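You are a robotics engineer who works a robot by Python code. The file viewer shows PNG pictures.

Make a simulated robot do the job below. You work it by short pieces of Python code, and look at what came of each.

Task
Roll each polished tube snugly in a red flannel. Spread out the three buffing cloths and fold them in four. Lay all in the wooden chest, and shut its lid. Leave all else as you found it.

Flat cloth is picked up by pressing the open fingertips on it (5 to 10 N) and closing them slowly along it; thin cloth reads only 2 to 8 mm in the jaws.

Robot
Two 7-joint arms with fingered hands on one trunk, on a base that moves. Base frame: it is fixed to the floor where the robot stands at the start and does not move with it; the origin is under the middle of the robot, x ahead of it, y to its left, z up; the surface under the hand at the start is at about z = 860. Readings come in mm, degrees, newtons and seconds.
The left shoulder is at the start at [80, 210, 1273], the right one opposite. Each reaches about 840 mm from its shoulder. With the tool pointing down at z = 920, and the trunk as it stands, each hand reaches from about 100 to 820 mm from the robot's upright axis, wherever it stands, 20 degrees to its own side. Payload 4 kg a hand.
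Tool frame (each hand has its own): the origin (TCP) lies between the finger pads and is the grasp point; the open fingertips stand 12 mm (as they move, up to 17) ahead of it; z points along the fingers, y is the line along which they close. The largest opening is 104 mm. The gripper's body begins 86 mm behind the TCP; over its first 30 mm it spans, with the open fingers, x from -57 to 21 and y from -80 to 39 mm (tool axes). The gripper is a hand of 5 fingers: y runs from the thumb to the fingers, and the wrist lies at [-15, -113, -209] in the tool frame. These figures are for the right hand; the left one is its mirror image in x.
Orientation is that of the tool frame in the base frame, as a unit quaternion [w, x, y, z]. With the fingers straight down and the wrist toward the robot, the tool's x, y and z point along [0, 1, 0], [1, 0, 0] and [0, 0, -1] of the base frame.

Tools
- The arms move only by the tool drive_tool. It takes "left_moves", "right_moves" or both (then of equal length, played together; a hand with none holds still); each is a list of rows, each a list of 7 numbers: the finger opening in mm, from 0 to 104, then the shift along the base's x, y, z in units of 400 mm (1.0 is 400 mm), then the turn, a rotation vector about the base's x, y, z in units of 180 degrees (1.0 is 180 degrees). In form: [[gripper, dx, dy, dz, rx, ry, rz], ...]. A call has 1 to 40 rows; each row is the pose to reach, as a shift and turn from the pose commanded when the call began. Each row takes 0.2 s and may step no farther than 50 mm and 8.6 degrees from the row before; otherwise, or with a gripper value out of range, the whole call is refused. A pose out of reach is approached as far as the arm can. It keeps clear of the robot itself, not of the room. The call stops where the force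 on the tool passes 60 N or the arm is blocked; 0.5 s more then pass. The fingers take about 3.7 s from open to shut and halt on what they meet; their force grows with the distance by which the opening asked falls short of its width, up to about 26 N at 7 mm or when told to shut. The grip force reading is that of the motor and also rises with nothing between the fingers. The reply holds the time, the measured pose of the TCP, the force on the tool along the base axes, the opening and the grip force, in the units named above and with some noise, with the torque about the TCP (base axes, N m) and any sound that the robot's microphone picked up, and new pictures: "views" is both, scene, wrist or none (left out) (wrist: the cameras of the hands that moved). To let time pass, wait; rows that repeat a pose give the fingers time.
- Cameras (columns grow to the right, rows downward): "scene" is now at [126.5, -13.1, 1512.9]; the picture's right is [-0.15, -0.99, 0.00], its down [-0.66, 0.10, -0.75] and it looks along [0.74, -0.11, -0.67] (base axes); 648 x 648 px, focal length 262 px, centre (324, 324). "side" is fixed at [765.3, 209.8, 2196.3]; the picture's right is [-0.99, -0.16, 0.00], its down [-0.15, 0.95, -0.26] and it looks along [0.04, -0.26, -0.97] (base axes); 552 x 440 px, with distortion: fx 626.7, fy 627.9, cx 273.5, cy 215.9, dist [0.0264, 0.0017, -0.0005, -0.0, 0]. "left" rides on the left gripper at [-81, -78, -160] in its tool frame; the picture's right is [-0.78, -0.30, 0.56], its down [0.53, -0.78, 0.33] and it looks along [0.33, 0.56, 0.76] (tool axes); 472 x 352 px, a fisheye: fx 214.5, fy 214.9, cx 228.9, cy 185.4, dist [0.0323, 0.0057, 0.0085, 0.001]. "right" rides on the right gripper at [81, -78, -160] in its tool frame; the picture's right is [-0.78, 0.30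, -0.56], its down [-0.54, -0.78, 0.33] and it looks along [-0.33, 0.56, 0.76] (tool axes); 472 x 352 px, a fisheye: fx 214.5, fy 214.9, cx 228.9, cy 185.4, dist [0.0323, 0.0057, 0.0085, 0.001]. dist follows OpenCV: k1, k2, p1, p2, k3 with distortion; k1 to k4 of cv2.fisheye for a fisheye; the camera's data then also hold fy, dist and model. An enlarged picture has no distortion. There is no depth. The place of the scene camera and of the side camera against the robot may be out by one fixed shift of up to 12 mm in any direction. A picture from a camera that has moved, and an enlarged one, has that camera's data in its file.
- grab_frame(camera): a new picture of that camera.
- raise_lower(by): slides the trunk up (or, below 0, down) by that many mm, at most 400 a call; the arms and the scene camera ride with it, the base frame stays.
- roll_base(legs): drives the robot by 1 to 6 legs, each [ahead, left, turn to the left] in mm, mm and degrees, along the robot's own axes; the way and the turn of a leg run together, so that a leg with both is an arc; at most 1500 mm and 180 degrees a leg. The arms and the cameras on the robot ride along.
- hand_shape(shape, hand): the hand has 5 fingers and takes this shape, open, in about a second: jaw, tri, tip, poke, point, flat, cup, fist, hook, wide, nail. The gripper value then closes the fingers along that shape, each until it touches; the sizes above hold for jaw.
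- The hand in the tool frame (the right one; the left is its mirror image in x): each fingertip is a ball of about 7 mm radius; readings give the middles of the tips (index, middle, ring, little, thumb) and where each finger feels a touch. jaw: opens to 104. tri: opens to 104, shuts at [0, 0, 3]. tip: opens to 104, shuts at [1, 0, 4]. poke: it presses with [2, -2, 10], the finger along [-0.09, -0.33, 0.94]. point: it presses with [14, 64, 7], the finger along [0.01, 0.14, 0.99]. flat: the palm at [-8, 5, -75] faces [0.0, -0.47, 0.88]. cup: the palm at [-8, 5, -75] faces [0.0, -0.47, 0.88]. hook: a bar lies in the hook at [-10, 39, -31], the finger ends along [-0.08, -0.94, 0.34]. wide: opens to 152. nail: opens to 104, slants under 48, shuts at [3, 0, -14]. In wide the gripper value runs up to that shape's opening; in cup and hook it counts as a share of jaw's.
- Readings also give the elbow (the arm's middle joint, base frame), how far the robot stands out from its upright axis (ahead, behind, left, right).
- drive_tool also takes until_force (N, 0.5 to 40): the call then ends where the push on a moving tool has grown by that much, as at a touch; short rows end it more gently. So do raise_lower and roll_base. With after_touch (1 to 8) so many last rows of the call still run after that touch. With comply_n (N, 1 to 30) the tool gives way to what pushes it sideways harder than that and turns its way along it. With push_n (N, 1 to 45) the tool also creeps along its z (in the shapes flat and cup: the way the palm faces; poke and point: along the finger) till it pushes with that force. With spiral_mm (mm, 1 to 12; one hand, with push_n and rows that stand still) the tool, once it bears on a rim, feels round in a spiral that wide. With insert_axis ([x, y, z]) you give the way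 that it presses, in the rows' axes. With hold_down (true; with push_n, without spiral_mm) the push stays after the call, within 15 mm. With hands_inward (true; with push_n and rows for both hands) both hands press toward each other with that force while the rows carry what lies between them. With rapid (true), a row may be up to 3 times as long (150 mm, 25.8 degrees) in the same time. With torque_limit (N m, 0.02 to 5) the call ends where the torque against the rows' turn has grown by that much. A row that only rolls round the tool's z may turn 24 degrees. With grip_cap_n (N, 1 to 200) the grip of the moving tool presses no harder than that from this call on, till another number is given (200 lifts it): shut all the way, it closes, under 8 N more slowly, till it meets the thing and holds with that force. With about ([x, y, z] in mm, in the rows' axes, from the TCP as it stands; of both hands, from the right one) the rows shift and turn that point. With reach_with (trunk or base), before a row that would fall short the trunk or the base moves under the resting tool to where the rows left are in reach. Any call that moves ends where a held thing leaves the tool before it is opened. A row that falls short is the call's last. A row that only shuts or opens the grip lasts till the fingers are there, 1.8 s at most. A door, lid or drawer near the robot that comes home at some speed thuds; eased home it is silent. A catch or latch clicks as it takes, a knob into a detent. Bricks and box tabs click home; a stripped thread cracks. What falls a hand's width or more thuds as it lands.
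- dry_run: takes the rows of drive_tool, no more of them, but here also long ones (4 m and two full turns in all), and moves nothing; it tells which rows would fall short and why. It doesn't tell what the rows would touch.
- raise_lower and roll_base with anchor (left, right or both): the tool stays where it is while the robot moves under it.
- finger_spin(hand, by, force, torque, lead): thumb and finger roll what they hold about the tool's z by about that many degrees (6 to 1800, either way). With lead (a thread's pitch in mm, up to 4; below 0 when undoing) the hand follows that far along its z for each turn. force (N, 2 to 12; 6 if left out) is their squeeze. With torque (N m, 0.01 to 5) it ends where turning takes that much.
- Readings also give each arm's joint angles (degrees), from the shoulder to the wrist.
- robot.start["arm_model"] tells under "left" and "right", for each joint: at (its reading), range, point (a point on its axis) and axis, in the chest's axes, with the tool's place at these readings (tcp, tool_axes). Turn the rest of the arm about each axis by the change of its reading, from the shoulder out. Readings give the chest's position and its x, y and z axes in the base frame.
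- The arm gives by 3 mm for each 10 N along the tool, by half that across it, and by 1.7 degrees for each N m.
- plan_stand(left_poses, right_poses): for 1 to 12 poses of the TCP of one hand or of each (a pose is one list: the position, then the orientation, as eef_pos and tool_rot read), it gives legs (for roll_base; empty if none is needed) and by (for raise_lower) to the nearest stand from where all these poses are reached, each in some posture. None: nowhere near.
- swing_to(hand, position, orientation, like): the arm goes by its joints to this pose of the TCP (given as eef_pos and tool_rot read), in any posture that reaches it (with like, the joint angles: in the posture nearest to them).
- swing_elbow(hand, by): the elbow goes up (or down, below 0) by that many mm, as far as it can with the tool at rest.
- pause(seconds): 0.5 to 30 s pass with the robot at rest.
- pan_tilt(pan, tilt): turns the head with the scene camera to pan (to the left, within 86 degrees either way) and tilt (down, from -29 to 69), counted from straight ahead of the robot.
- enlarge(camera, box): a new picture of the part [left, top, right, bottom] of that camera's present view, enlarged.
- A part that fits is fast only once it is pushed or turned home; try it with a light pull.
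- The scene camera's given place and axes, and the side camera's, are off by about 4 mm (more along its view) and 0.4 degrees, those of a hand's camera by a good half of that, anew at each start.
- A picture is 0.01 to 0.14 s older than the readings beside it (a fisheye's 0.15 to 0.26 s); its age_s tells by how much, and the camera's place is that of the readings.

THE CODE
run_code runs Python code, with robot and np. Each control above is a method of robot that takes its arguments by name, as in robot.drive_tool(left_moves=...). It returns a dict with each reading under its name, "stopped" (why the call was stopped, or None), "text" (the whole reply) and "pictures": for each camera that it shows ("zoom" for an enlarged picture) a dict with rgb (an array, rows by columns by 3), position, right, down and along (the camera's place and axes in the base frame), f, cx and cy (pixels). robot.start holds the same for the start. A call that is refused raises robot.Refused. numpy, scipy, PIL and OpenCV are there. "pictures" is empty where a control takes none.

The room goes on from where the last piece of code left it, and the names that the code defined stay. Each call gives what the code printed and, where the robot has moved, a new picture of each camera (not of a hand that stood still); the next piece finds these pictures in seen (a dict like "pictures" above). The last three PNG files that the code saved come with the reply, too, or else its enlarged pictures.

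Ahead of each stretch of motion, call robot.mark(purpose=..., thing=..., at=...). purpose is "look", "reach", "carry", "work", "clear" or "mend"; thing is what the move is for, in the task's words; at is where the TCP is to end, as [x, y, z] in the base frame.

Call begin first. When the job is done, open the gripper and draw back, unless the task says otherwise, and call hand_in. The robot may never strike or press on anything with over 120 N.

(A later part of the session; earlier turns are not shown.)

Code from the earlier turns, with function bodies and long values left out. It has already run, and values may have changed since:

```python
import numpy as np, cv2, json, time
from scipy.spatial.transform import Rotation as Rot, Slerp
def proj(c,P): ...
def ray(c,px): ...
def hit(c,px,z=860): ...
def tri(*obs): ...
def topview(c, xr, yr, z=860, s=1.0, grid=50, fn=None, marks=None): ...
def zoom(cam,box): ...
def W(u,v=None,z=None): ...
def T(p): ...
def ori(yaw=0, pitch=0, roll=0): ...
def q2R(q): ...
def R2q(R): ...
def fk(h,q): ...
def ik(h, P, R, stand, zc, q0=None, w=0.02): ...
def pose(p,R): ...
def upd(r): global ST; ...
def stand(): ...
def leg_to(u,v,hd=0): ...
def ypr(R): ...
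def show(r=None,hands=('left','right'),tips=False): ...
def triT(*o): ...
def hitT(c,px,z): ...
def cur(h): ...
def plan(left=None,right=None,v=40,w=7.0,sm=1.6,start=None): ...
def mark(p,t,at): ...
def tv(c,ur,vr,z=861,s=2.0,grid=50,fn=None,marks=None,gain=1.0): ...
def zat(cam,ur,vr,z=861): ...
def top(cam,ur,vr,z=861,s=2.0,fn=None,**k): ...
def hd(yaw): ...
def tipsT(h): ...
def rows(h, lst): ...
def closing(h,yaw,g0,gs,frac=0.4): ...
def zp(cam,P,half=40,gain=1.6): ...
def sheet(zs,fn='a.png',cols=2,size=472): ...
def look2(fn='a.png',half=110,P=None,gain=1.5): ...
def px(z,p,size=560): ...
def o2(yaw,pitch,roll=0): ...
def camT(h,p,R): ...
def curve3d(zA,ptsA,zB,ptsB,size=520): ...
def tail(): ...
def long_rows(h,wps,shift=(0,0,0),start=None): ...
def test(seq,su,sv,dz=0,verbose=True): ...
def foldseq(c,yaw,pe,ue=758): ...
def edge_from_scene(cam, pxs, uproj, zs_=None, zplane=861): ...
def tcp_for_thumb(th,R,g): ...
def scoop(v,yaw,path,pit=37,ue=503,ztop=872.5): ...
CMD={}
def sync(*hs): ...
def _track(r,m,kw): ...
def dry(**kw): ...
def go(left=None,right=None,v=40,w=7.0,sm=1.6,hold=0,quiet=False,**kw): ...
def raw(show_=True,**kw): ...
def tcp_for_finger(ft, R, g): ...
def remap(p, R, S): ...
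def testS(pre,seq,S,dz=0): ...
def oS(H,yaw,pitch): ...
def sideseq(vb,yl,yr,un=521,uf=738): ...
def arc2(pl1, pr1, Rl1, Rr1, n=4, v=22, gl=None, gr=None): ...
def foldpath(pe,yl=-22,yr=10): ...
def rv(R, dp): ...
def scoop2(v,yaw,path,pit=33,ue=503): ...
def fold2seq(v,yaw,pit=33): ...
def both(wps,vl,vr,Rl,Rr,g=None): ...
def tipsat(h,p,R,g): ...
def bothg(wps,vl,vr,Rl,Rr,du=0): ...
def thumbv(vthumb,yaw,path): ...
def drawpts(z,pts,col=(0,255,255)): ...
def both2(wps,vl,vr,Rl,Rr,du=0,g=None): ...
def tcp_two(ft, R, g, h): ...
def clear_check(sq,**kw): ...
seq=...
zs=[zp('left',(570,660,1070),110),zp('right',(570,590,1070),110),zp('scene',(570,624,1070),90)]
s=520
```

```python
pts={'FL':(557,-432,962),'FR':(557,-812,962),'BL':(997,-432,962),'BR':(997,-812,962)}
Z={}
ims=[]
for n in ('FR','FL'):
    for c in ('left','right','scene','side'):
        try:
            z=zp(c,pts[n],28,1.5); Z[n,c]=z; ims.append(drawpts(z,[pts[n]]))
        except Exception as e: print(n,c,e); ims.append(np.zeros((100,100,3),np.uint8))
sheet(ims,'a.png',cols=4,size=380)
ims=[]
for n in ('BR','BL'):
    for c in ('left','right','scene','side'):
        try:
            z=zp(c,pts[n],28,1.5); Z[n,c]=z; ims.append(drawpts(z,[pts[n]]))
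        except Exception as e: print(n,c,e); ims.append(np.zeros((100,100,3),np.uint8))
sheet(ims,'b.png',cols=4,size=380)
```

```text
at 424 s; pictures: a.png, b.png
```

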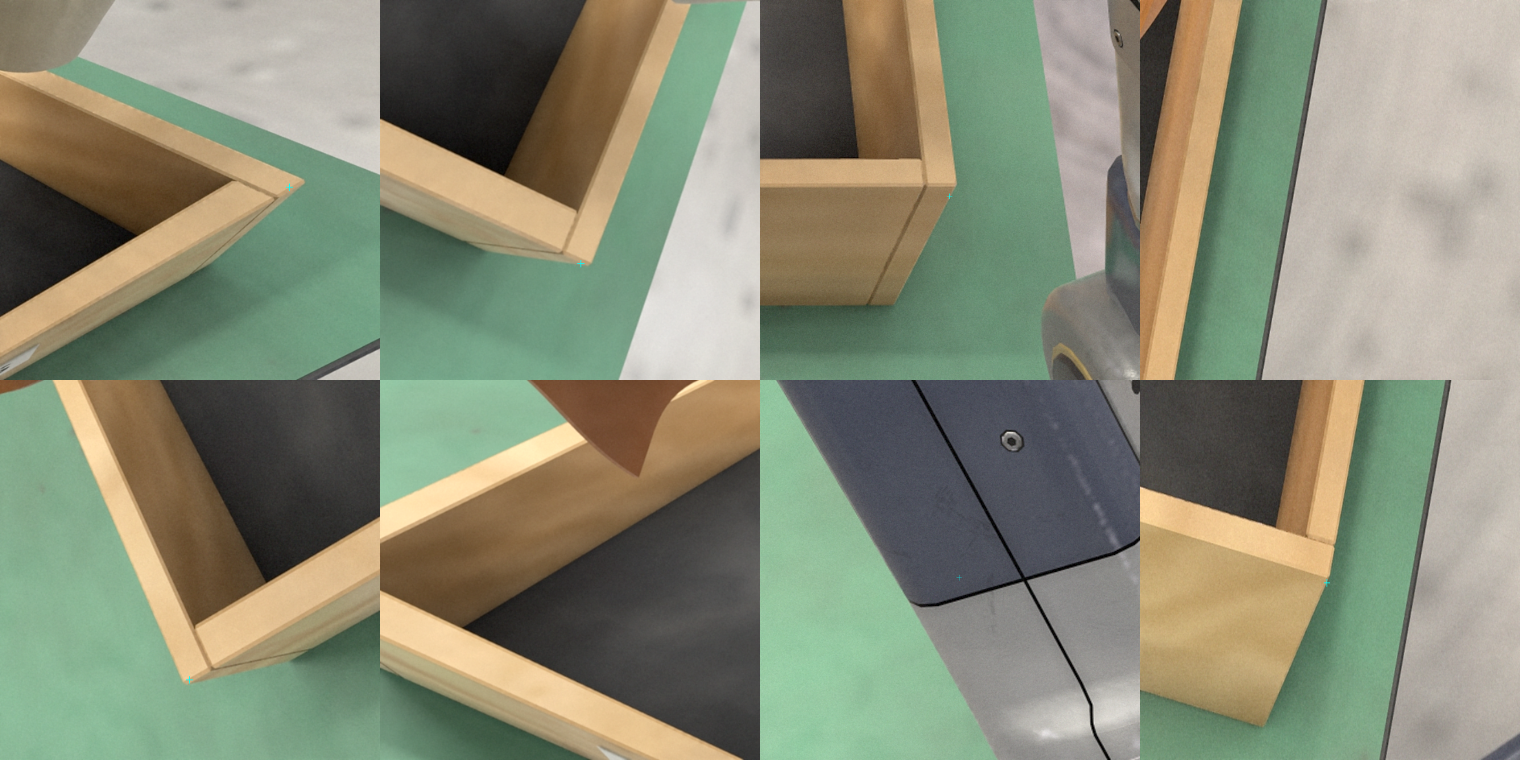

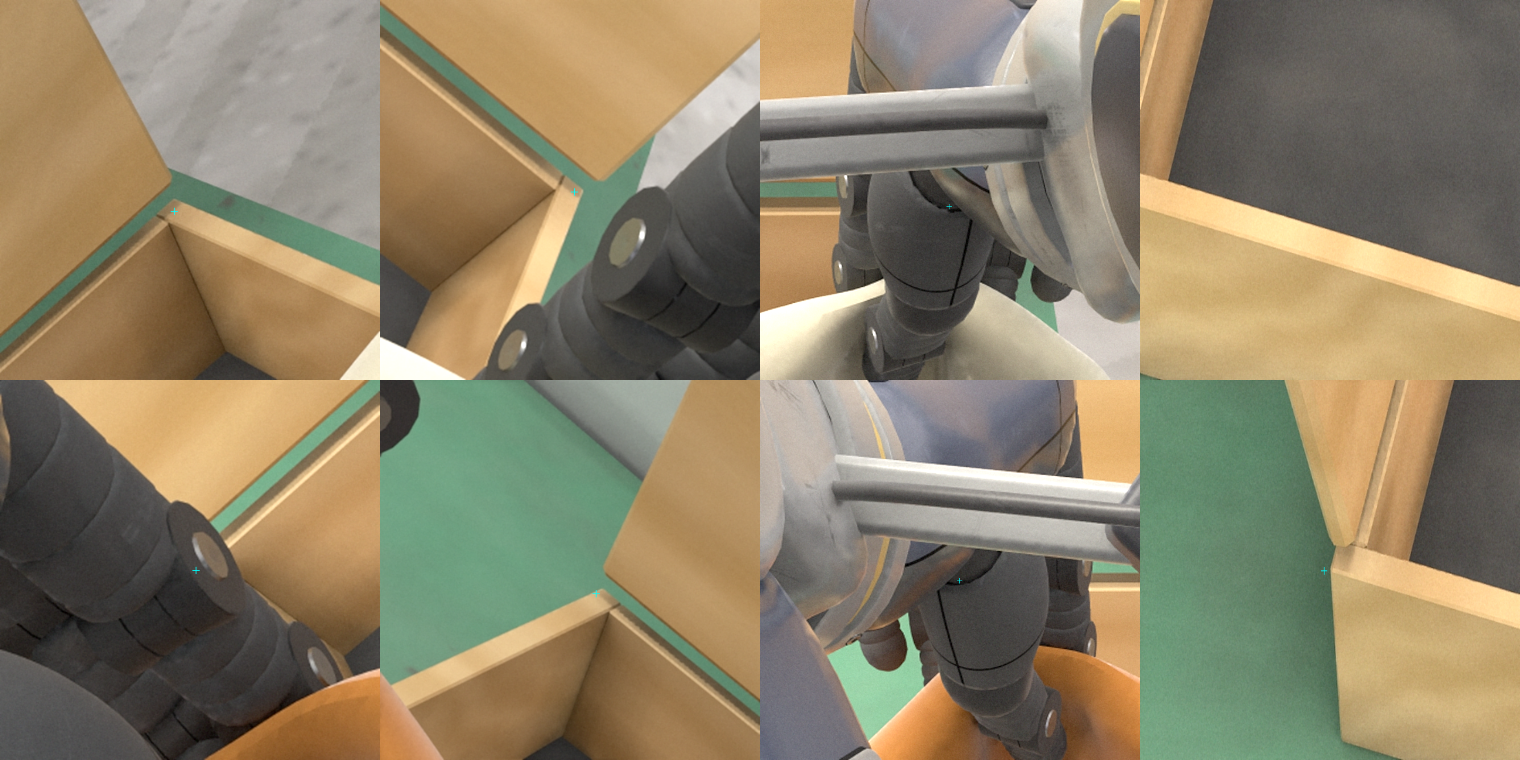

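```python
s=380
def P(n,c,x,y,col,row): return px(Z[n,c],(x-380*col,y-380*row),s)
print('FR outer',triT(P('FR','left',304,181,0,0),P('FR','right',591,264,1,0),P('FR','scene',955,184,2,0)),triT(P('FR','left',304,181,0,0),P('FR','right',591,264,1,0)))
print('FR inner',triT(P('FR','left',235,180,0,0),P('FR','right',577,209,1,0),P('FR','scene',920,158,2,0)))
print('FL outer',triT(P('FL','left',186,683,0,1),P('FL','side',1328,577,3,1)))
print('FL inner',triT(P('FL','left',196,626,0,1),P('FL','side',1308,537,3,1)))
print('BR inner top',triT(P('BR','left',171,221,0,0),P('BR','right',557,187,1,0)))
print('BR inner floor',triT(P('BR','left',224,352,0,0),P('BR','right',431,290,1,0)))
print('BR lid corner',triT(P('BR','left',171,182,0,0),P('BR','right',599,181,1,0)))
print('BL inner top',triT(P('BL','right',611,610,1,1),P('BL','side',1363,549,3,1)))
for z in (866,870,874): print('BL floor',hitT(*P('BL','right',564,736,1,1),z))
cl,cr=seen['left'],seen['right']
print('lid top right',hitT(cr,(357,66),1400), 'lid top left (left cam)',hitT(cl,(88,79),1400))
top('right',(540,1020),(-830,-410),z=870,s=1.6,fn='a.png',gain=2.0);top('left',(540,1020),(-830,-410),z=870,s=1.6,fn='b.png',gain=2.0)
```

```text
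FR outer (array([ 556.4, -811.1,  972.7]), array([0.8, 0.7, 0.1])) (array([ 556.4, -811.8,  971.1]), array([0.8, 0.8]))
FR inner (array([ 567.6, -799.3,  972.4]), array([1. , 1.2, 0.2]))
FL outer (array([ 554.7, -424.6,  950.5]), array([3., 3.]))
FL inner (array([ 566.3, -438.4,  953.1]), array([3.1, 3.1]))
BR inner top (array([ 964.6, -794.3,  984.8]), array([0.2, 0.2]))
BR inner floor (array([ 979.1, -798.4,  876.9]), array([0.7, 0.7]))
BR lid corner (array([ 983.9, -810.4,  986.7]), array([0.7, 0.7]))
BL inner top (array([ 986.9, -438.5,  959. ]), array([8.6, 8.6]))
BL floor [ 990.7 -444.3  866. ]
BL floor [ 986.8 -446.   870. ]
BL floor [ 982.9 -447.7  874. ]
lid top right [ 984.7 -788.9 1400. ] lid top left (left cam) [ 946.7 -475.2 1400. ]
at 424 s; pictures: a.png, b.png
```

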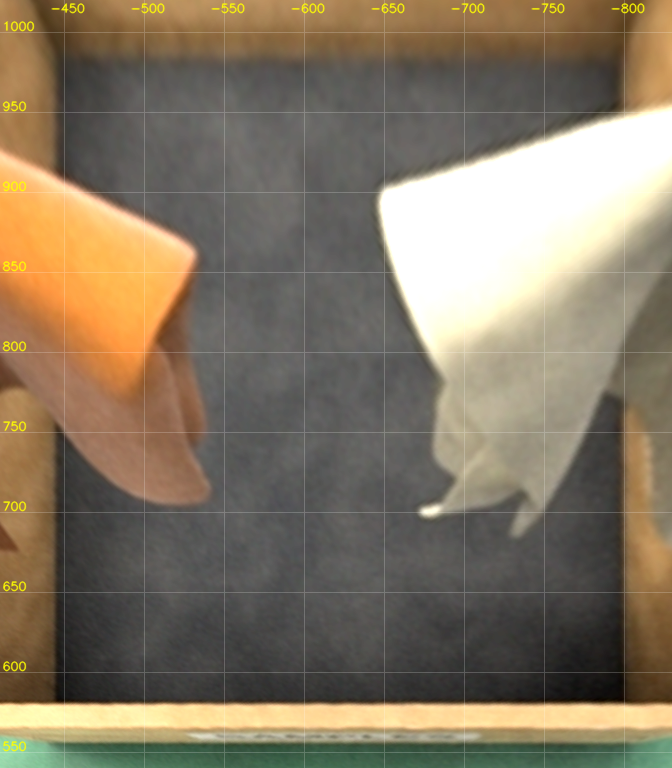

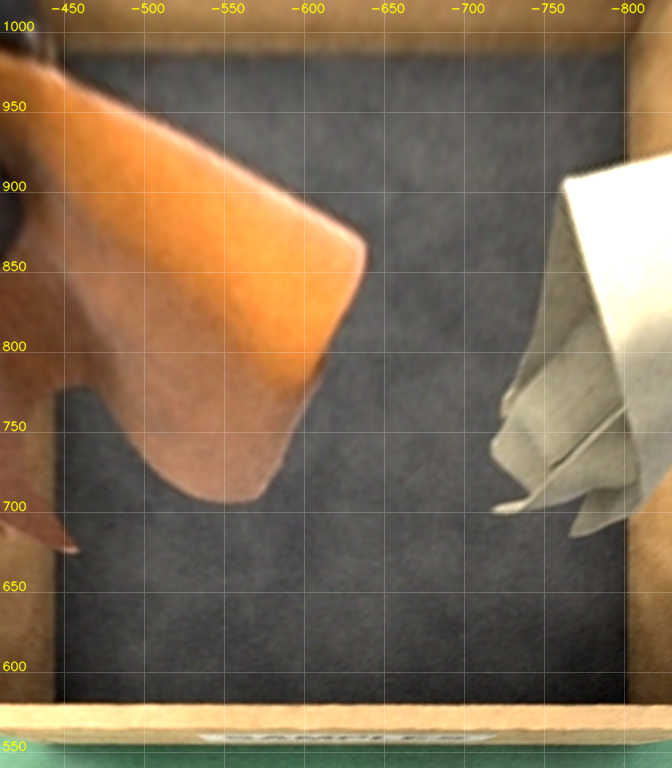

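```python
sq=dict(left=[((650,-536,1130),o2(-8,-5),None,22),((662,-533,1050),o2(-3,-28),None,20)],right=[((646,-735,1205),ori(6,12),None,20),((646,-742,1205),ori(6,12),None,20)])
clear_check(sq)
dry(left=sq['left']+[((690,-533,980),o2(-2,-40),None,15),((730,-533,900),o2(-2,-45),None,15),((790,-533,900),o2(-2,-25),None,15)],right=sq['right']+[(None,None,None)]*3)
```

```text
[(51, 167, 1194, 1200), (56, 173, 1178, 1200), (66, 182, 1159, 1200), (80, 193, 1139, 1200), (96, 204, 1119, 1200), (115, 214, 1101, 1200), (136, 226, 1083, 1200), (159, 237, 1065, 1200), (181, 249, 1049, 1200), (189, 253, 1043, 1200)]
25 rows: left hand would fall short: row 19, 20, 21, 22 (row 19: joint 4 at its end (1 is at the shoulder); short by 3.0 mm and 0.0 degrees; another posture of the arm reaches the last pose; with reach_with the robot looks for a place from which the rows are in reach)
at 424 s; pictures: scene, side
```

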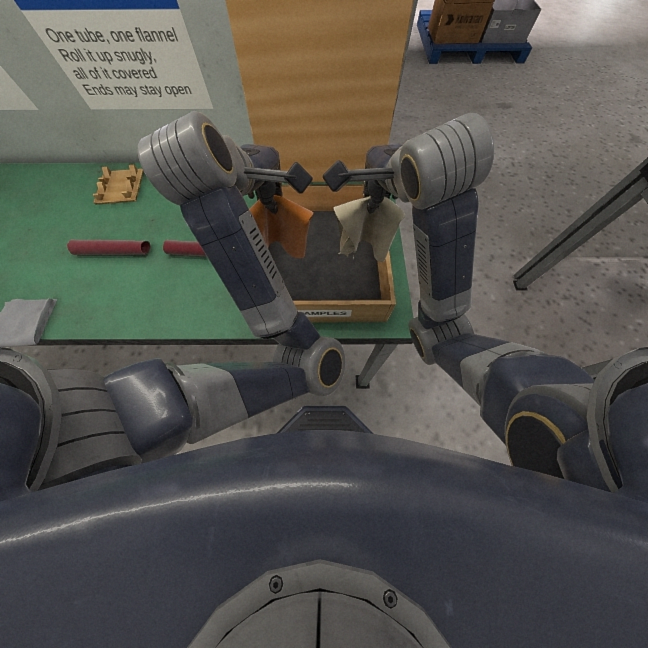

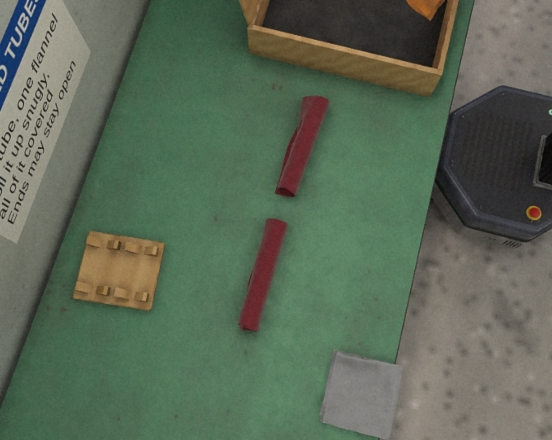

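```python
def seqL(v=-533,sg=-1): return [((670,v,1130),o2(8*sg,-5)),((655,v,1050),o2(3*sg,-28)),((690,v,980),o2(2*sg,-40)),((745,v,900),o2(2*sg,-45)),((800,v,900),o2(2*sg,-25))]
for su in (185,205,230):
  for dz in (0,-50):
    print(su,dz,test(dict(left=seqL()),su,-629,dz,verbose=False)[:150],'|',test(dict(right=seqL(-713,1)),su,-629,dz,verbose=False)[:150])
```

```text
185 0 every row is in reach | every row is in reach
185 -50 every row is in reach | every row is in reach
205 0 every row is in reach | every row is in reach
205 -50 every row is in reach | every row is in reach
230 0 every row is in reach | every row is in reach
230 -50 every row is in reach | every row is in reach
at 424 s; pictures: scene, side
```

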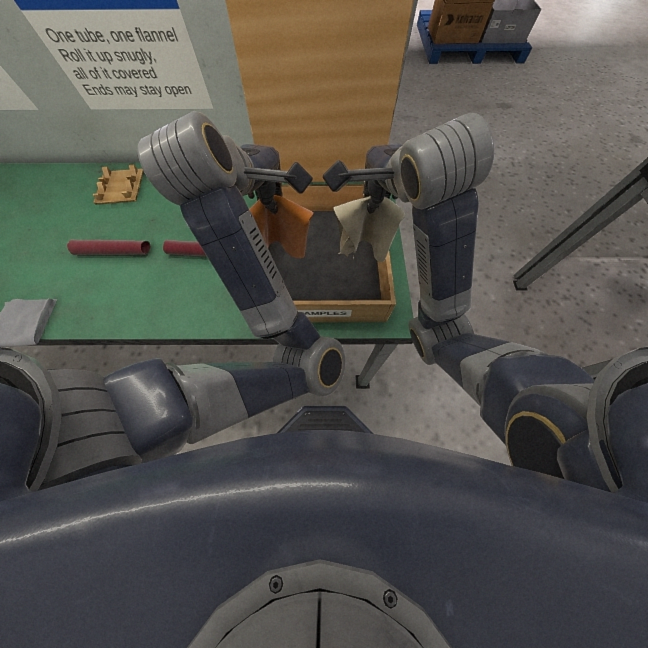

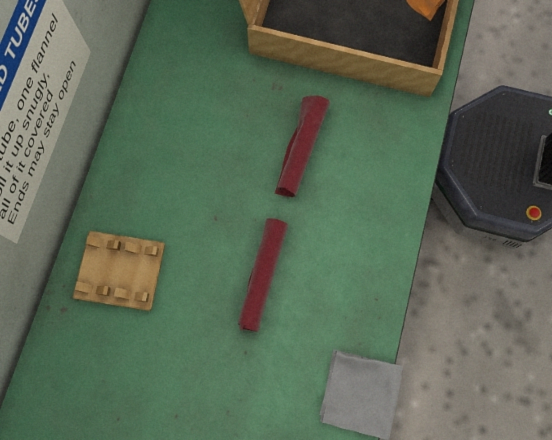

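```python
mark('carry','orange buffing cloth',(662,-533,1050))
r=upd(robot.roll_base(legs=[leg_to(205,-625,0)])); sync(); show()
pr=CMD['right'][0]
sq=dict(left=[((680,-535,1130),o2(-8,-5),None,22),((662,-533,1048),o2(-3,-28),None,20)],right=[((pr[0],-735,1205),None,None,20),((pr[0],-742,1205),None,None,20)])
clear_check(sq); dry(**sq); go(**sq)
zs=[zp('left',(650,-533,960),90,1.6),zp('right',(650,-533,960),80,1.6),zp('side',(650,-533,960),50,1.6)]; sheet(zs,'a.png',cols=3,size=520)
```

```text
t 425.2 stopped None stand [ 203.4 -628.     0. ] chest z 1344.0
  left T [ 707.1 -533.4 1204.2] ypr [-9.9 11.9 -0. ] F [-0.9 -0.4 -1.6] open 0.0 gf 17.9 elb [ 412. -601. 1145.] q [ -52.   51.   44.  117.  -29. -100.  -25.]
  right T [ 707.3 -713.1 1203.9] ypr [ 6.  12.1 -0. ] F [-2.5 -0.4 -0.8] open 0.0 gf 18.2 elb [ 475. -838. 1110.] q [  -1.   42.  -21.  117.    1. -109.   18.]
[(51, 167, 1193, 1199), (55, 174, 1177, 1200), (62, 184, 1158, 1200), (72, 194, 1139, 1200), (83, 206, 1119, 1200), (95, 217, 1100, 1200), (110, 229, 1082, 1200), (128, 242, 1063, 1200), (146, 253, 1047, 1200), (153, 259, 1041, 1200)]
10 rows: every row is in reach
t 428.4 stopped None stand [ 203.1 -628.     0. ] chest z 1343.7
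  left T [ 660.5 -532.8 1049.1] ypr [ -2.7 -28.   -1.5] F [ 0.6 -2.2 -0.6] open 0.0 gf 17.6 elb [ 412. -585. 1130.] q [ -49.   47.   52.   92.  -36. -110.  -15.]
  right T [ 704.6 -742.1 1206. ] ypr [ 6.  12.2  0. ] F [-1.2 -1.9 -2. ] open 0.0 gf 18.1 elb [ 471. -849. 1107.] q [   2.   42.  -18.  118.    4. -109.   14.]
  | left joints allow a turn about the tool's z of: [120.0, -110.0]
  | right joints allow a turn about the tool's z of: [60.0, -220.0]
at 428 s; pictures: scene, right, left, side, a.png
```

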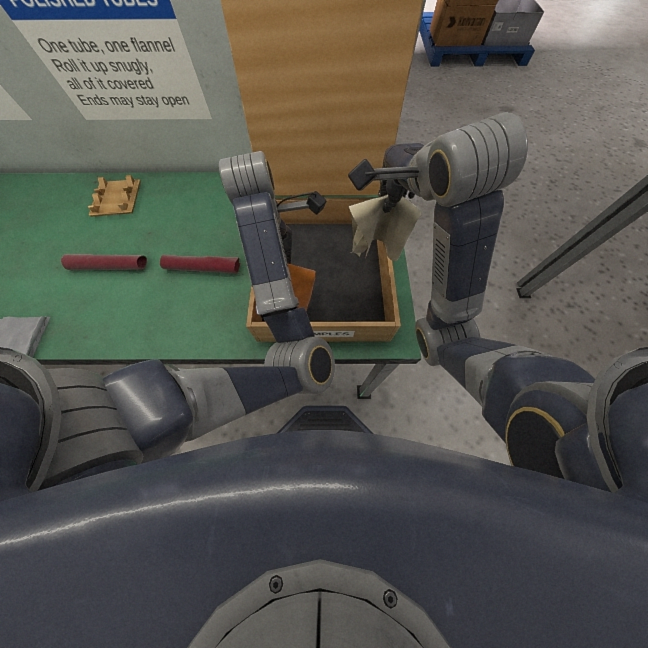

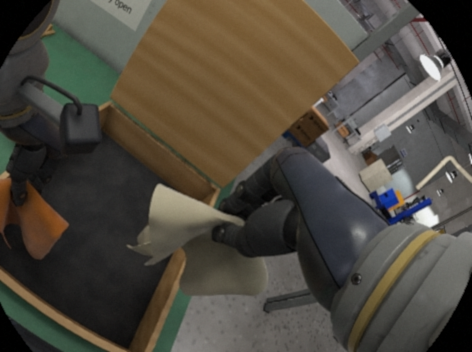

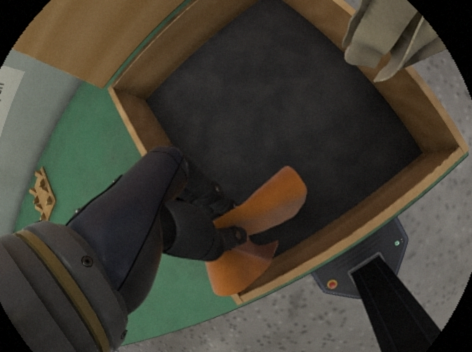

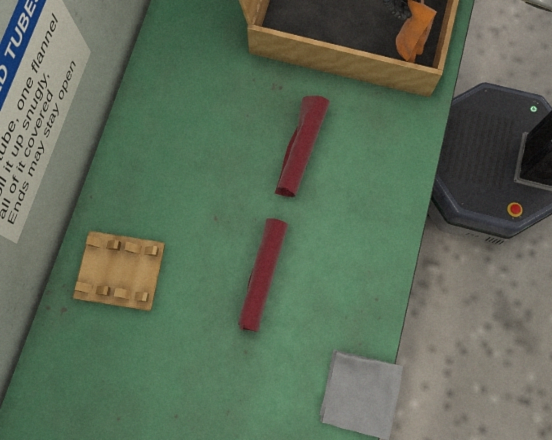

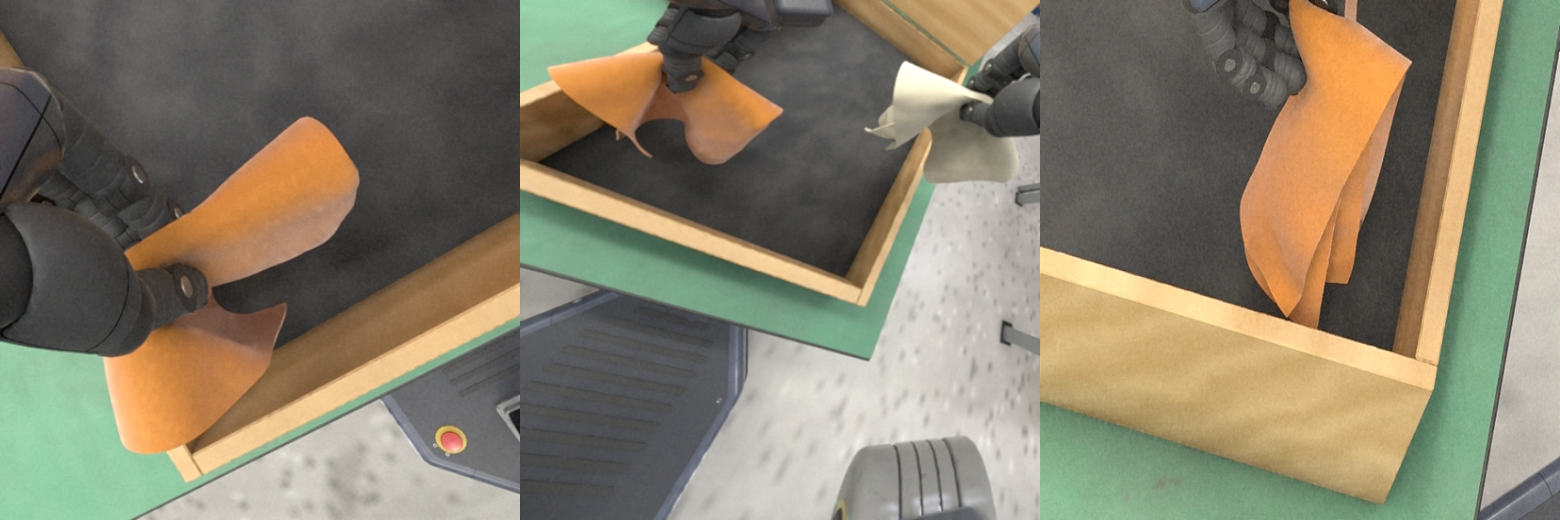

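```python
s=520
print('left tip',triT(px(zs[0],(286,304),s),px(zs[1],(652-520,156),s)),triT(px(zs[0],(286,304),s),px(zs[1],(652-520,156),s),px(zs[2],(1352-1040,281),s)))
print('mid bottom',triT(px(zs[0],(213,290),s),px(zs[1],(660-520,119),s)))
print('crease right',triT(px(zs[0],(318,120),s),px(zs[1],(783-520,111),s),px(zs[2],(1412-1040,63),s)))
print('right low',triT(px(zs[0],(320,246),s),px(zs[1],(715-520,164),s)))
print('crease left',triT(px(zs[0],(125,445),s),px(zs[1],(548-520,68),s)))
sheet([zp('right',(640,-533,960),45,1.6),zp('left',(630,-533,930),55,1.6)],'a.png',size=600)
```

```text
left tip (array([ 604.5, -528.7,  937.8]), array([0.8, 0.8])) (array([ 595.5, -503.6,  862.3]), array([ 7.4, 12.5,  6.7]))
mid bottom (array([ 633.8, -502.4,  946.7]), array([2.5, 2.5]))
crease right (array([ 653.5, -587.9,  983.3]), array([26.8, 35.2, 60.5]))
right low (array([ 619.5, -564.4,  909.9]), array([6.5, 6.5]))
crease left (array([ 618.8, -490.3, 1072.1]), array([0.9, 0.9]))
at 429 s; pictures: a.png
```

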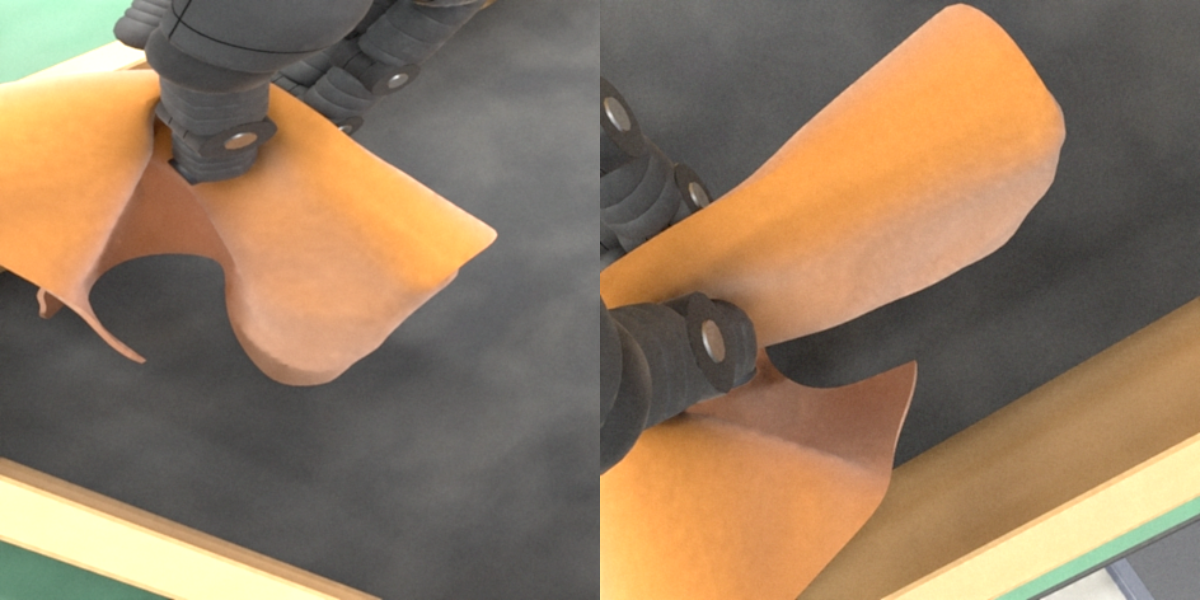

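```python
sq=dict(left=[((643,-533,1008),o2(-2,-30),None,12),((662,-533,993),o2(-2,-33),None,9),((692,-533,968),o2(-2,-38),None,11),((715,-533,942),o2(-2,-42),None,11)])
mark('carry','orange buffing cloth',(748,-533,897))
dry(**sq,sm=1.2); go(**sq,sm=1.2)
zs=[zp('left',(670,-533,900),80,1.6),zp('right',(670,-533,900),55,1.6),zp('side',(670,-533,900),45,1.6)]; sheet(zs,'a.png',cols=3,size=520)
```

```text
15 rows: every row is in reach
t 432.7 stopped None stand [ 203.1 -628.     0. ] chest z 1344.3
  left T [ 713.1 -532.4  943.4] ypr [ -1.6 -41.8  -1.3] F [-0.9 -0.8 -0.5] open 0.0 gf 17.8 elb [ 468. -557. 1152.] q [-34.  52.  53.  54. -38. -96.  -8.]
  | left joints allow a turn about the tool's z of: [70.0, -60.0]
at 433 s; pictures: scene, left, side, a.png
```

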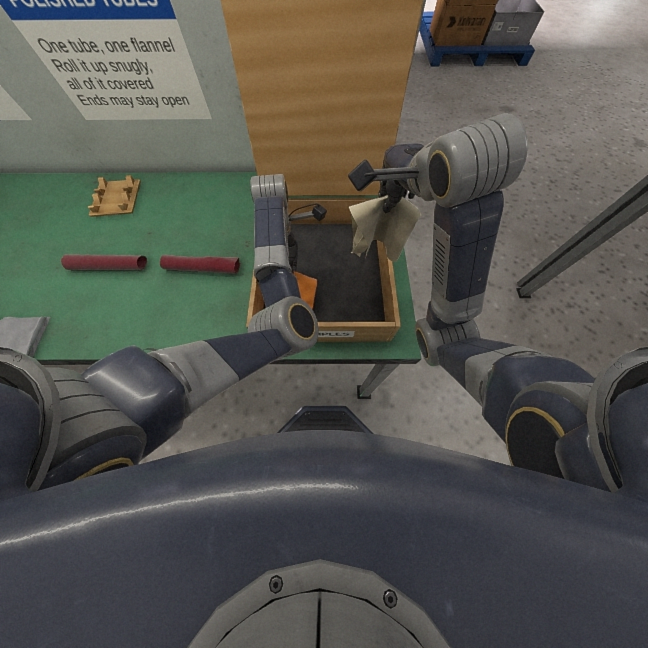

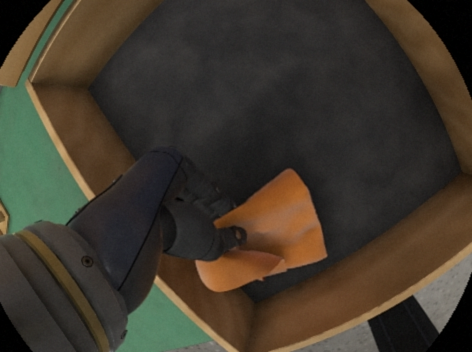

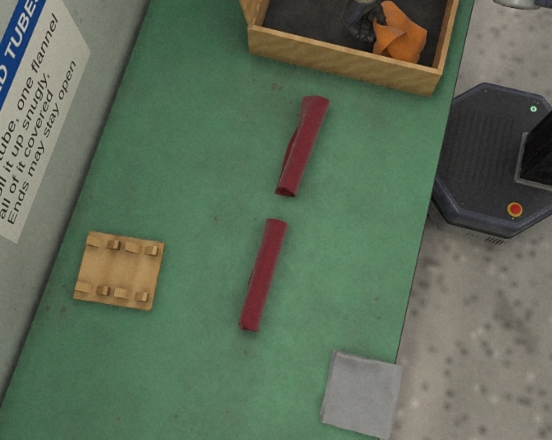

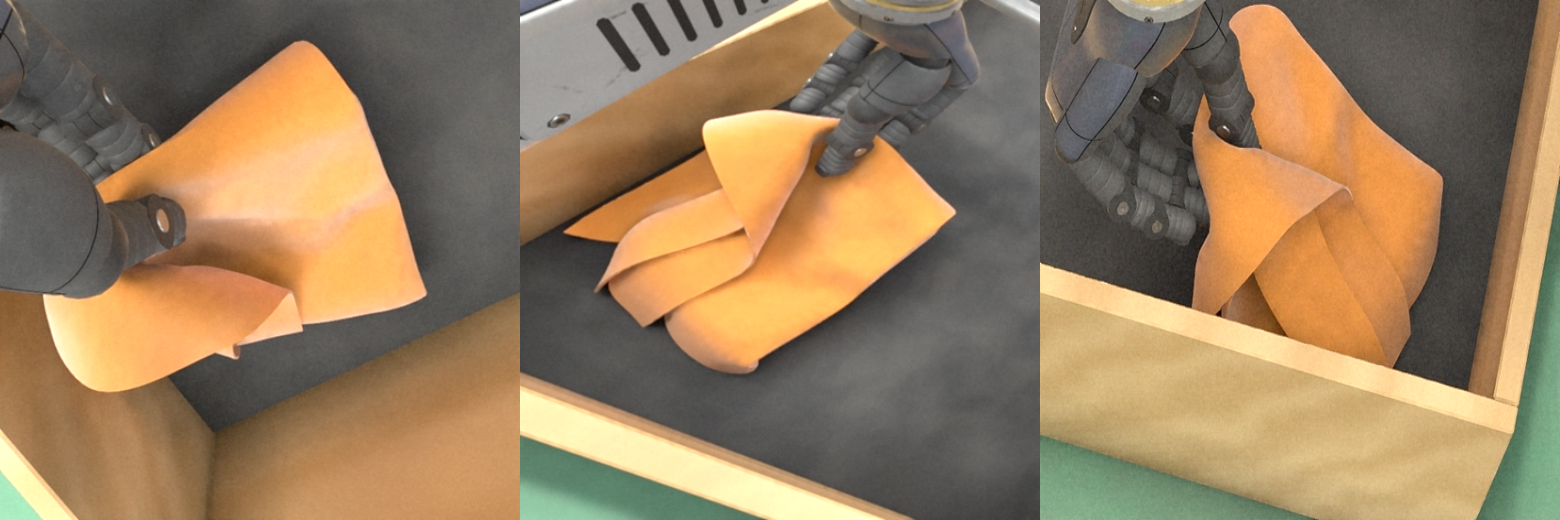

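```python
s=520
print('crease left',triT(px(zs[0],(100,388),s),px(zs[1],(705-520,123),s),px(zs[2],(1350-1040,190),s)))
print('crease right',triT(px(zs[0],(305,42),s),px(zs[1],(955-520,212),s),px(zs[2],(1258-1040,6),s)))
print('top layer tip',triT(px(zs[0],(302,331),s),px(zs[1],(645-520,326),s)))
print('right low corner',triT(px(zs[0],(426,294),s),px(zs[1],(756-520,368),s),px(zs[2],(1442-1040,178),s)))
print(tipsT('left'))
sheet([zp('right',(660,-533,910),32,1.6),zp('left',(660,-520,910),60,1.6),zp('side',(660,-533,910),28,1.6),zp('scene',(660,-560,910),28,1.8)],'a.png',size=600)
```

```text
crease left (array([ 668.1, -486.7,  974.4]), array([ 8.3, 13.8, 20.2]))
crease right (array([ 717.5, -602.7,  929.4]), array([5.2, 2.7, 7.4]))
top layer tip (array([ 602.2, -522.2,  881.5]), array([0.8, 0.8]))
right low corner (array([ 597.5, -575.8,  876.7]), array([7.6, 8. , 6.7]))
[[ 712.7 -537.2  936.6]
 [ 713.4 -520.7  937.3]
 [ 712.6 -503.5  942.5]
 [ 722.8 -489.5  950.2]
 [ 703.6 -531.2  947.4]]
at 433 s; pictures: a.png
```

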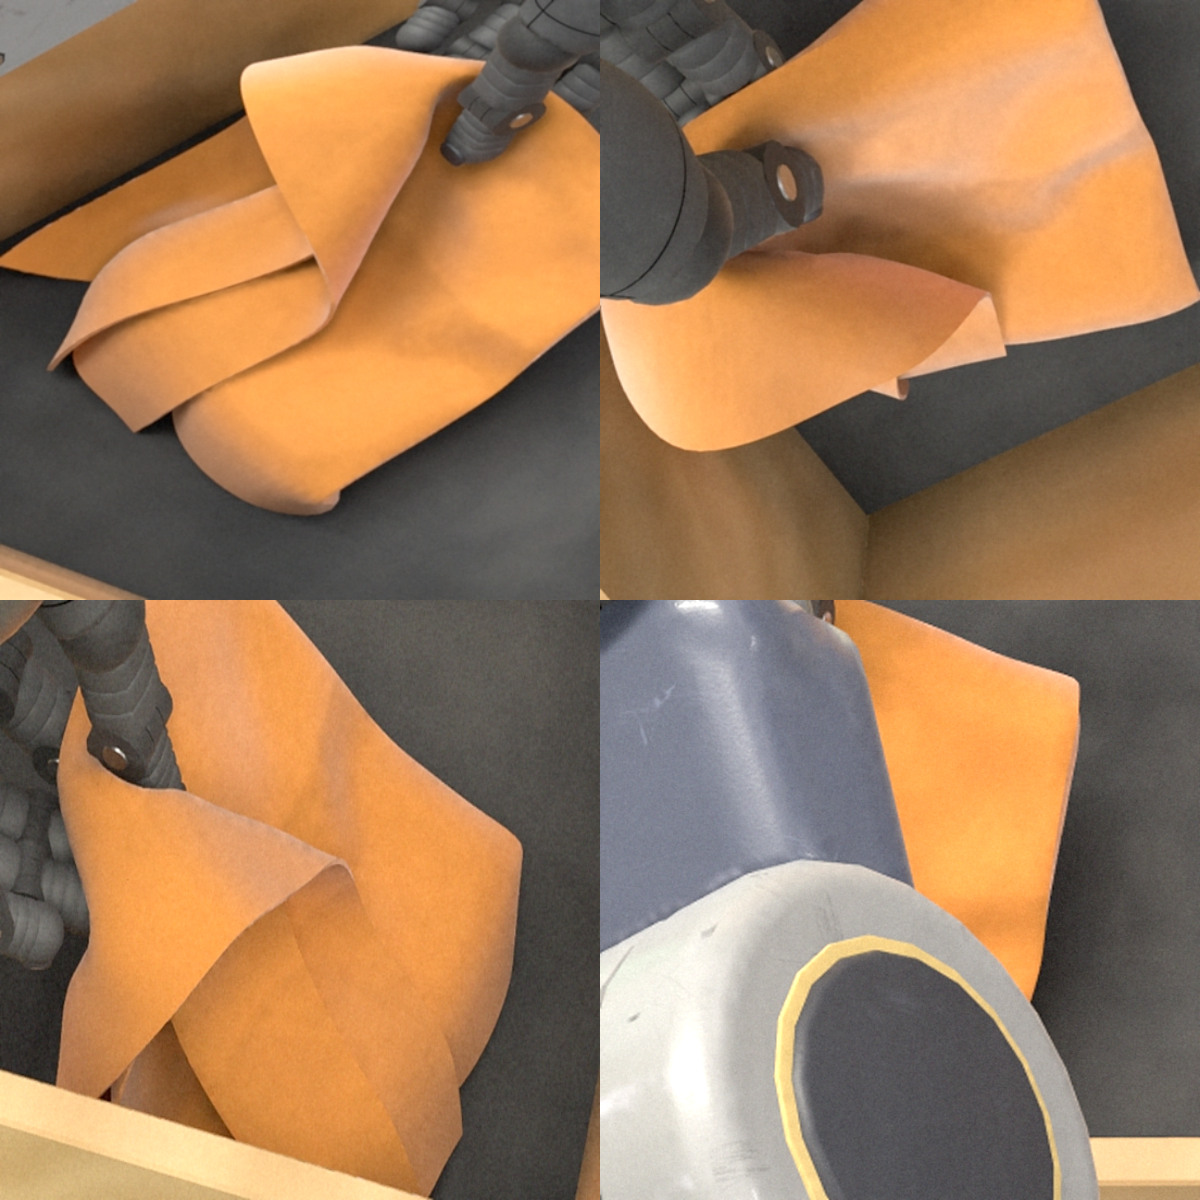

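```python
def tilt(R,phi): return R*Rot.from_euler('y',phi,degrees=True)
for phi in (-30,-40,-50):
    Rt=tilt(o2(-2,-40),phi)
    sq=dict(left=[((700,-545,985),tilt(o2(-2,-42),phi/2),None,14),((680,-545,1035),Rt,None,14)])
    print(phi,T(Rt.apply([1,0,0])).round(2),T(Rt.apply([0,0,1])).round(2),(np.array([680,-545,1035])+T(Rt.apply([15,-113,-209]))).round()); dry(**sq)
```

```text
-30 [-0.3   0.87 -0.4 ] [-0.57 -0.5  -0.65] [ 708. -424. 1238.]
9 rows: every row is in reach
-40 [-0.39  0.77 -0.51] [-0.51 -0.64 -0.57] [ 694. -395. 1220.]
9 rows: every row is in reach
-50 [-0.48  0.64 -0.6 ] [-0.43 -0.77 -0.48] [ 677. -371. 1198.]
10 rows: every row is in reach
at 433 s; pictures: scene, side
```

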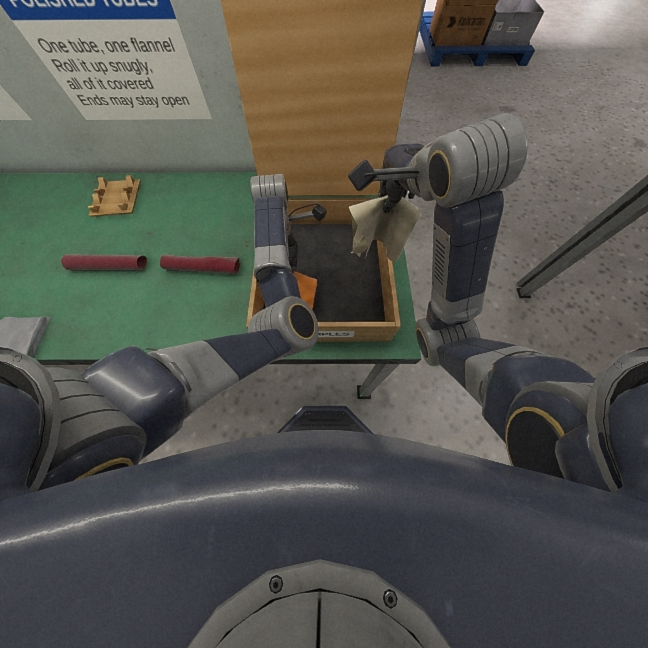

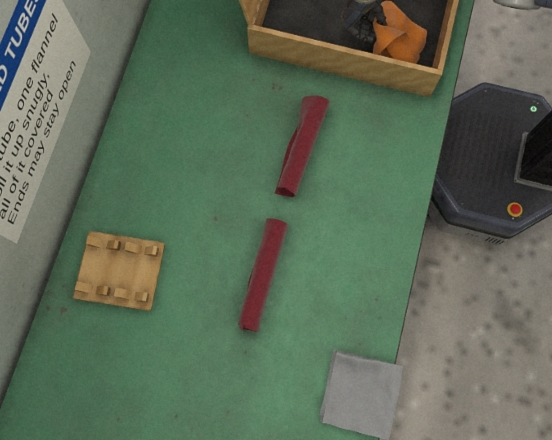

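```python
sq=dict(left=[((700,-548,985),o2(-2,-44,-18),None,14),((685,-552,1035),o2(-2,-45,-38),None,14)])
mark('mend','orange buffing cloth',(685,-552,1035))
dry(**sq); go(**sq)
sheet([zp('right',(660,-545,960),45,1.6),zp('left',(660,-545,960),80,1.6),zp('side',(660,-545,960),36,1.6),zp('scene',(660,-560,960),36,1.8)],'a.png',size=520)
```

```text
9 rows: every row is in reach
t 434.9 stopped None stand [ 203.1 -628.     0. ] chest z 1343.6
  left T [ 683.3 -551.8 1035.9] ypr [ -2.  -43.7 -39.3] F [ 0.2 -2.2  0. ] open 0.0 gf 18.1 elb [ 502. -569. 1202.] q [ -31.   63.   78.   66.  -30. -115.  -30.]
  | left joints allow a turn about the tool's z of: [70.0, -100.0]
at 435 s; pictures: scene, left, side, a.png
```

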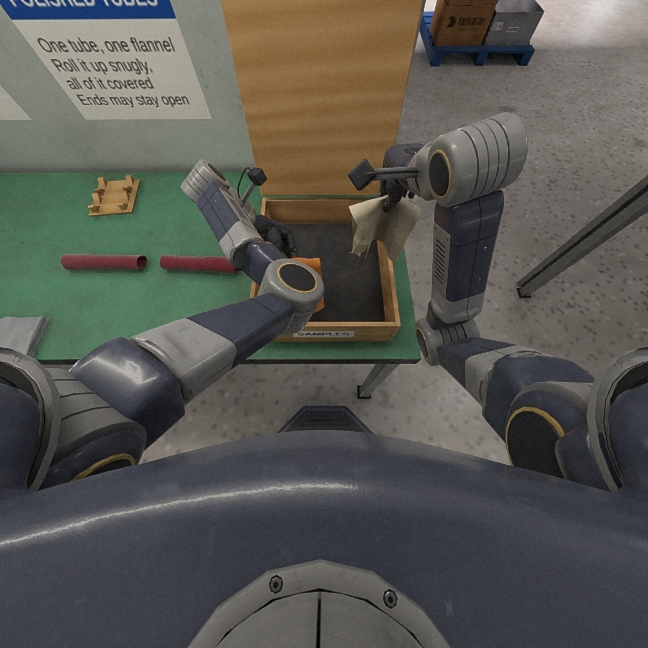

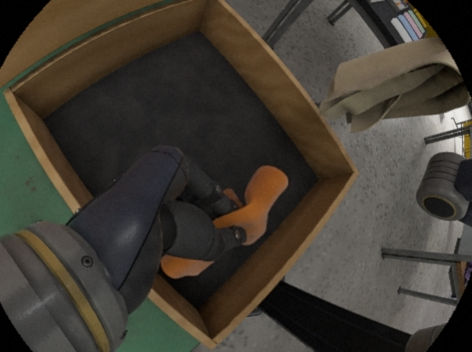

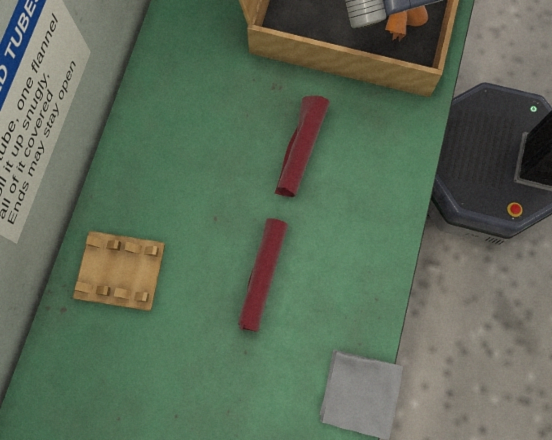

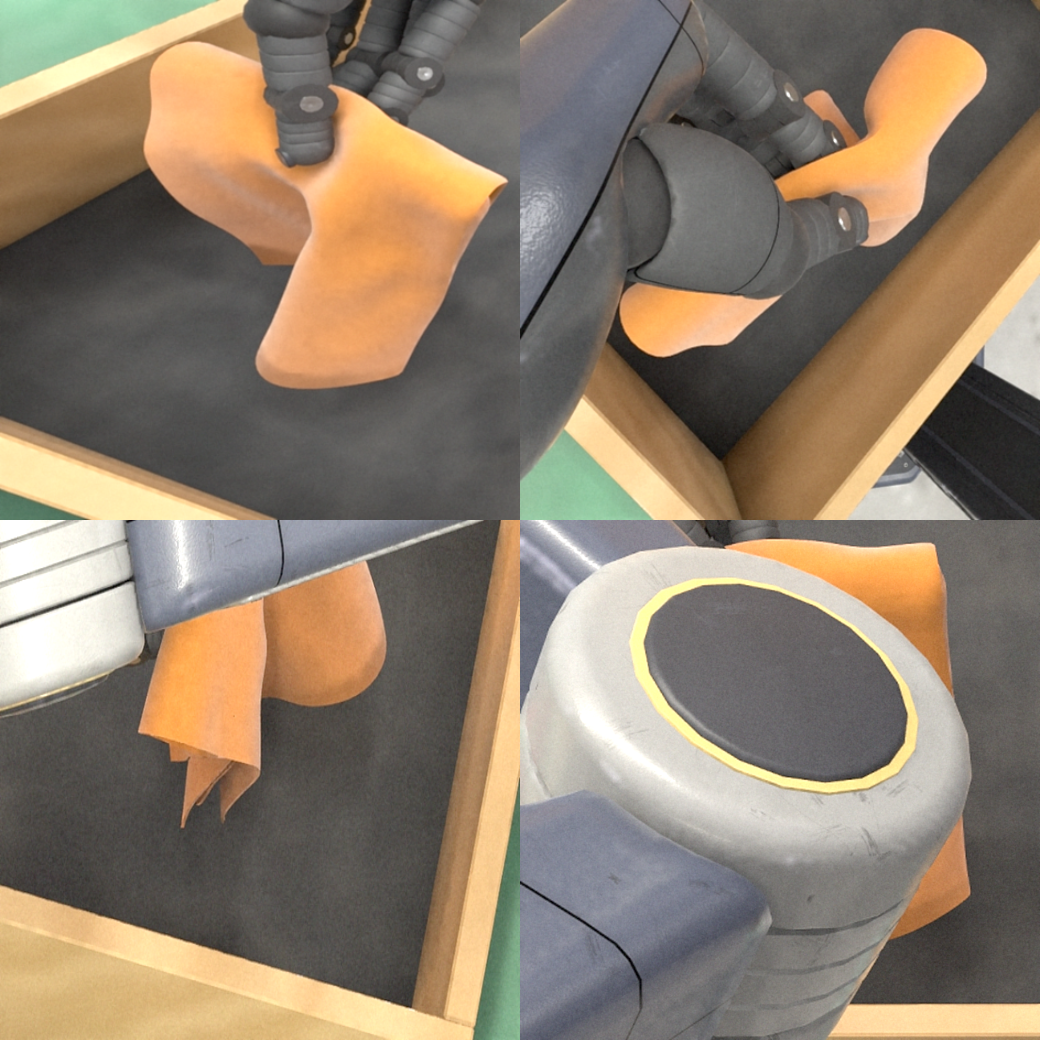

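```python
sq=dict(left=[((648,-495,1030),o2(-2,-40,-35),None,14),((674,-511,1008),o2(-2,-41,-30),None,10),((718,-530,980),o2(-2,-43,-20),None,11),((752,-543,942),o2(-2,-45,-9),None,11)])
dry(left=sq['left']+[((774,-548,902),o2(-2,-45,0),None,10),((815,-548,902),o2(-2,-25,0),None,10)],sm=1.2)
```

```text
29 rows: every row is in reach
at 437 s; pictures: scene, side
```

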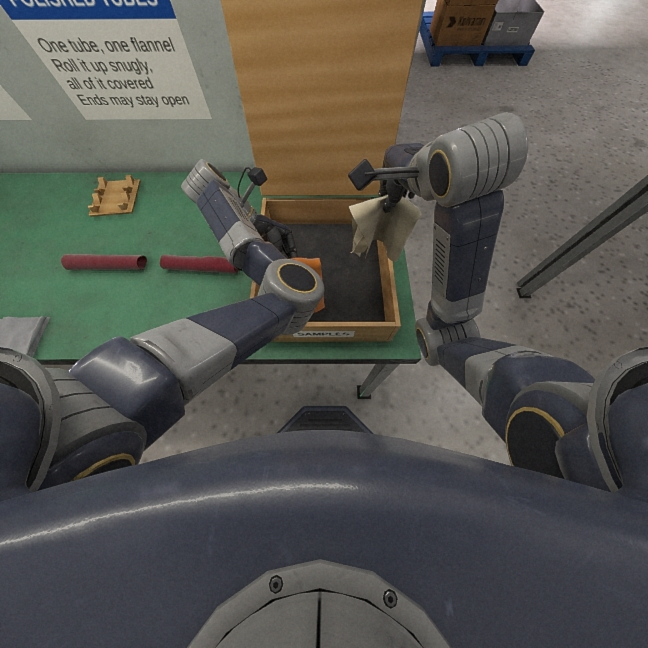

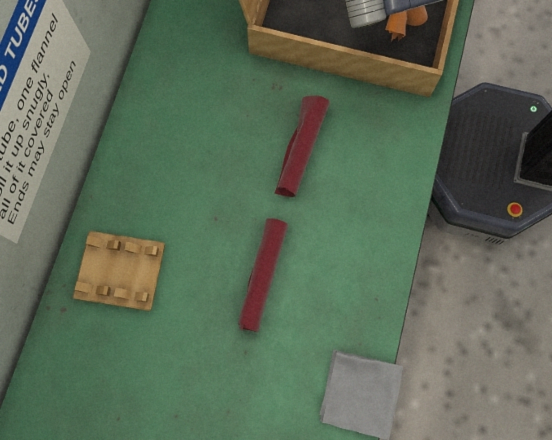

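```python
mark('carry','orange buffing cloth',(774,-548,902))
go(**sq,sm=1.2)
sheet([zp('right',(690,-545,900),40,1.6),zp('left',(690,-545,900),85,1.6),zp('side',(690,-545,900),36,1.6),zp('scene',(690,-560,900),36,1.8)],'a.png',size=520)
```

```text
t 441.4 stopped None stand [ 203.1 -628.     0. ] chest z 1344.7
  left T [ 750.5 -541.7  943.4] ypr [ -1.2 -44.7 -10.5] F [ 0.4 -3.   1. ] open 0.0 gf 18.4 elb [ 525. -549. 1222.] q [-25.  67.  77.  34. -57. -87. -12.]
  | left joints allow a turn about the tool's z of: [40.0, -40.0]
at 442 s; pictures: scene, left, side, a.png
```

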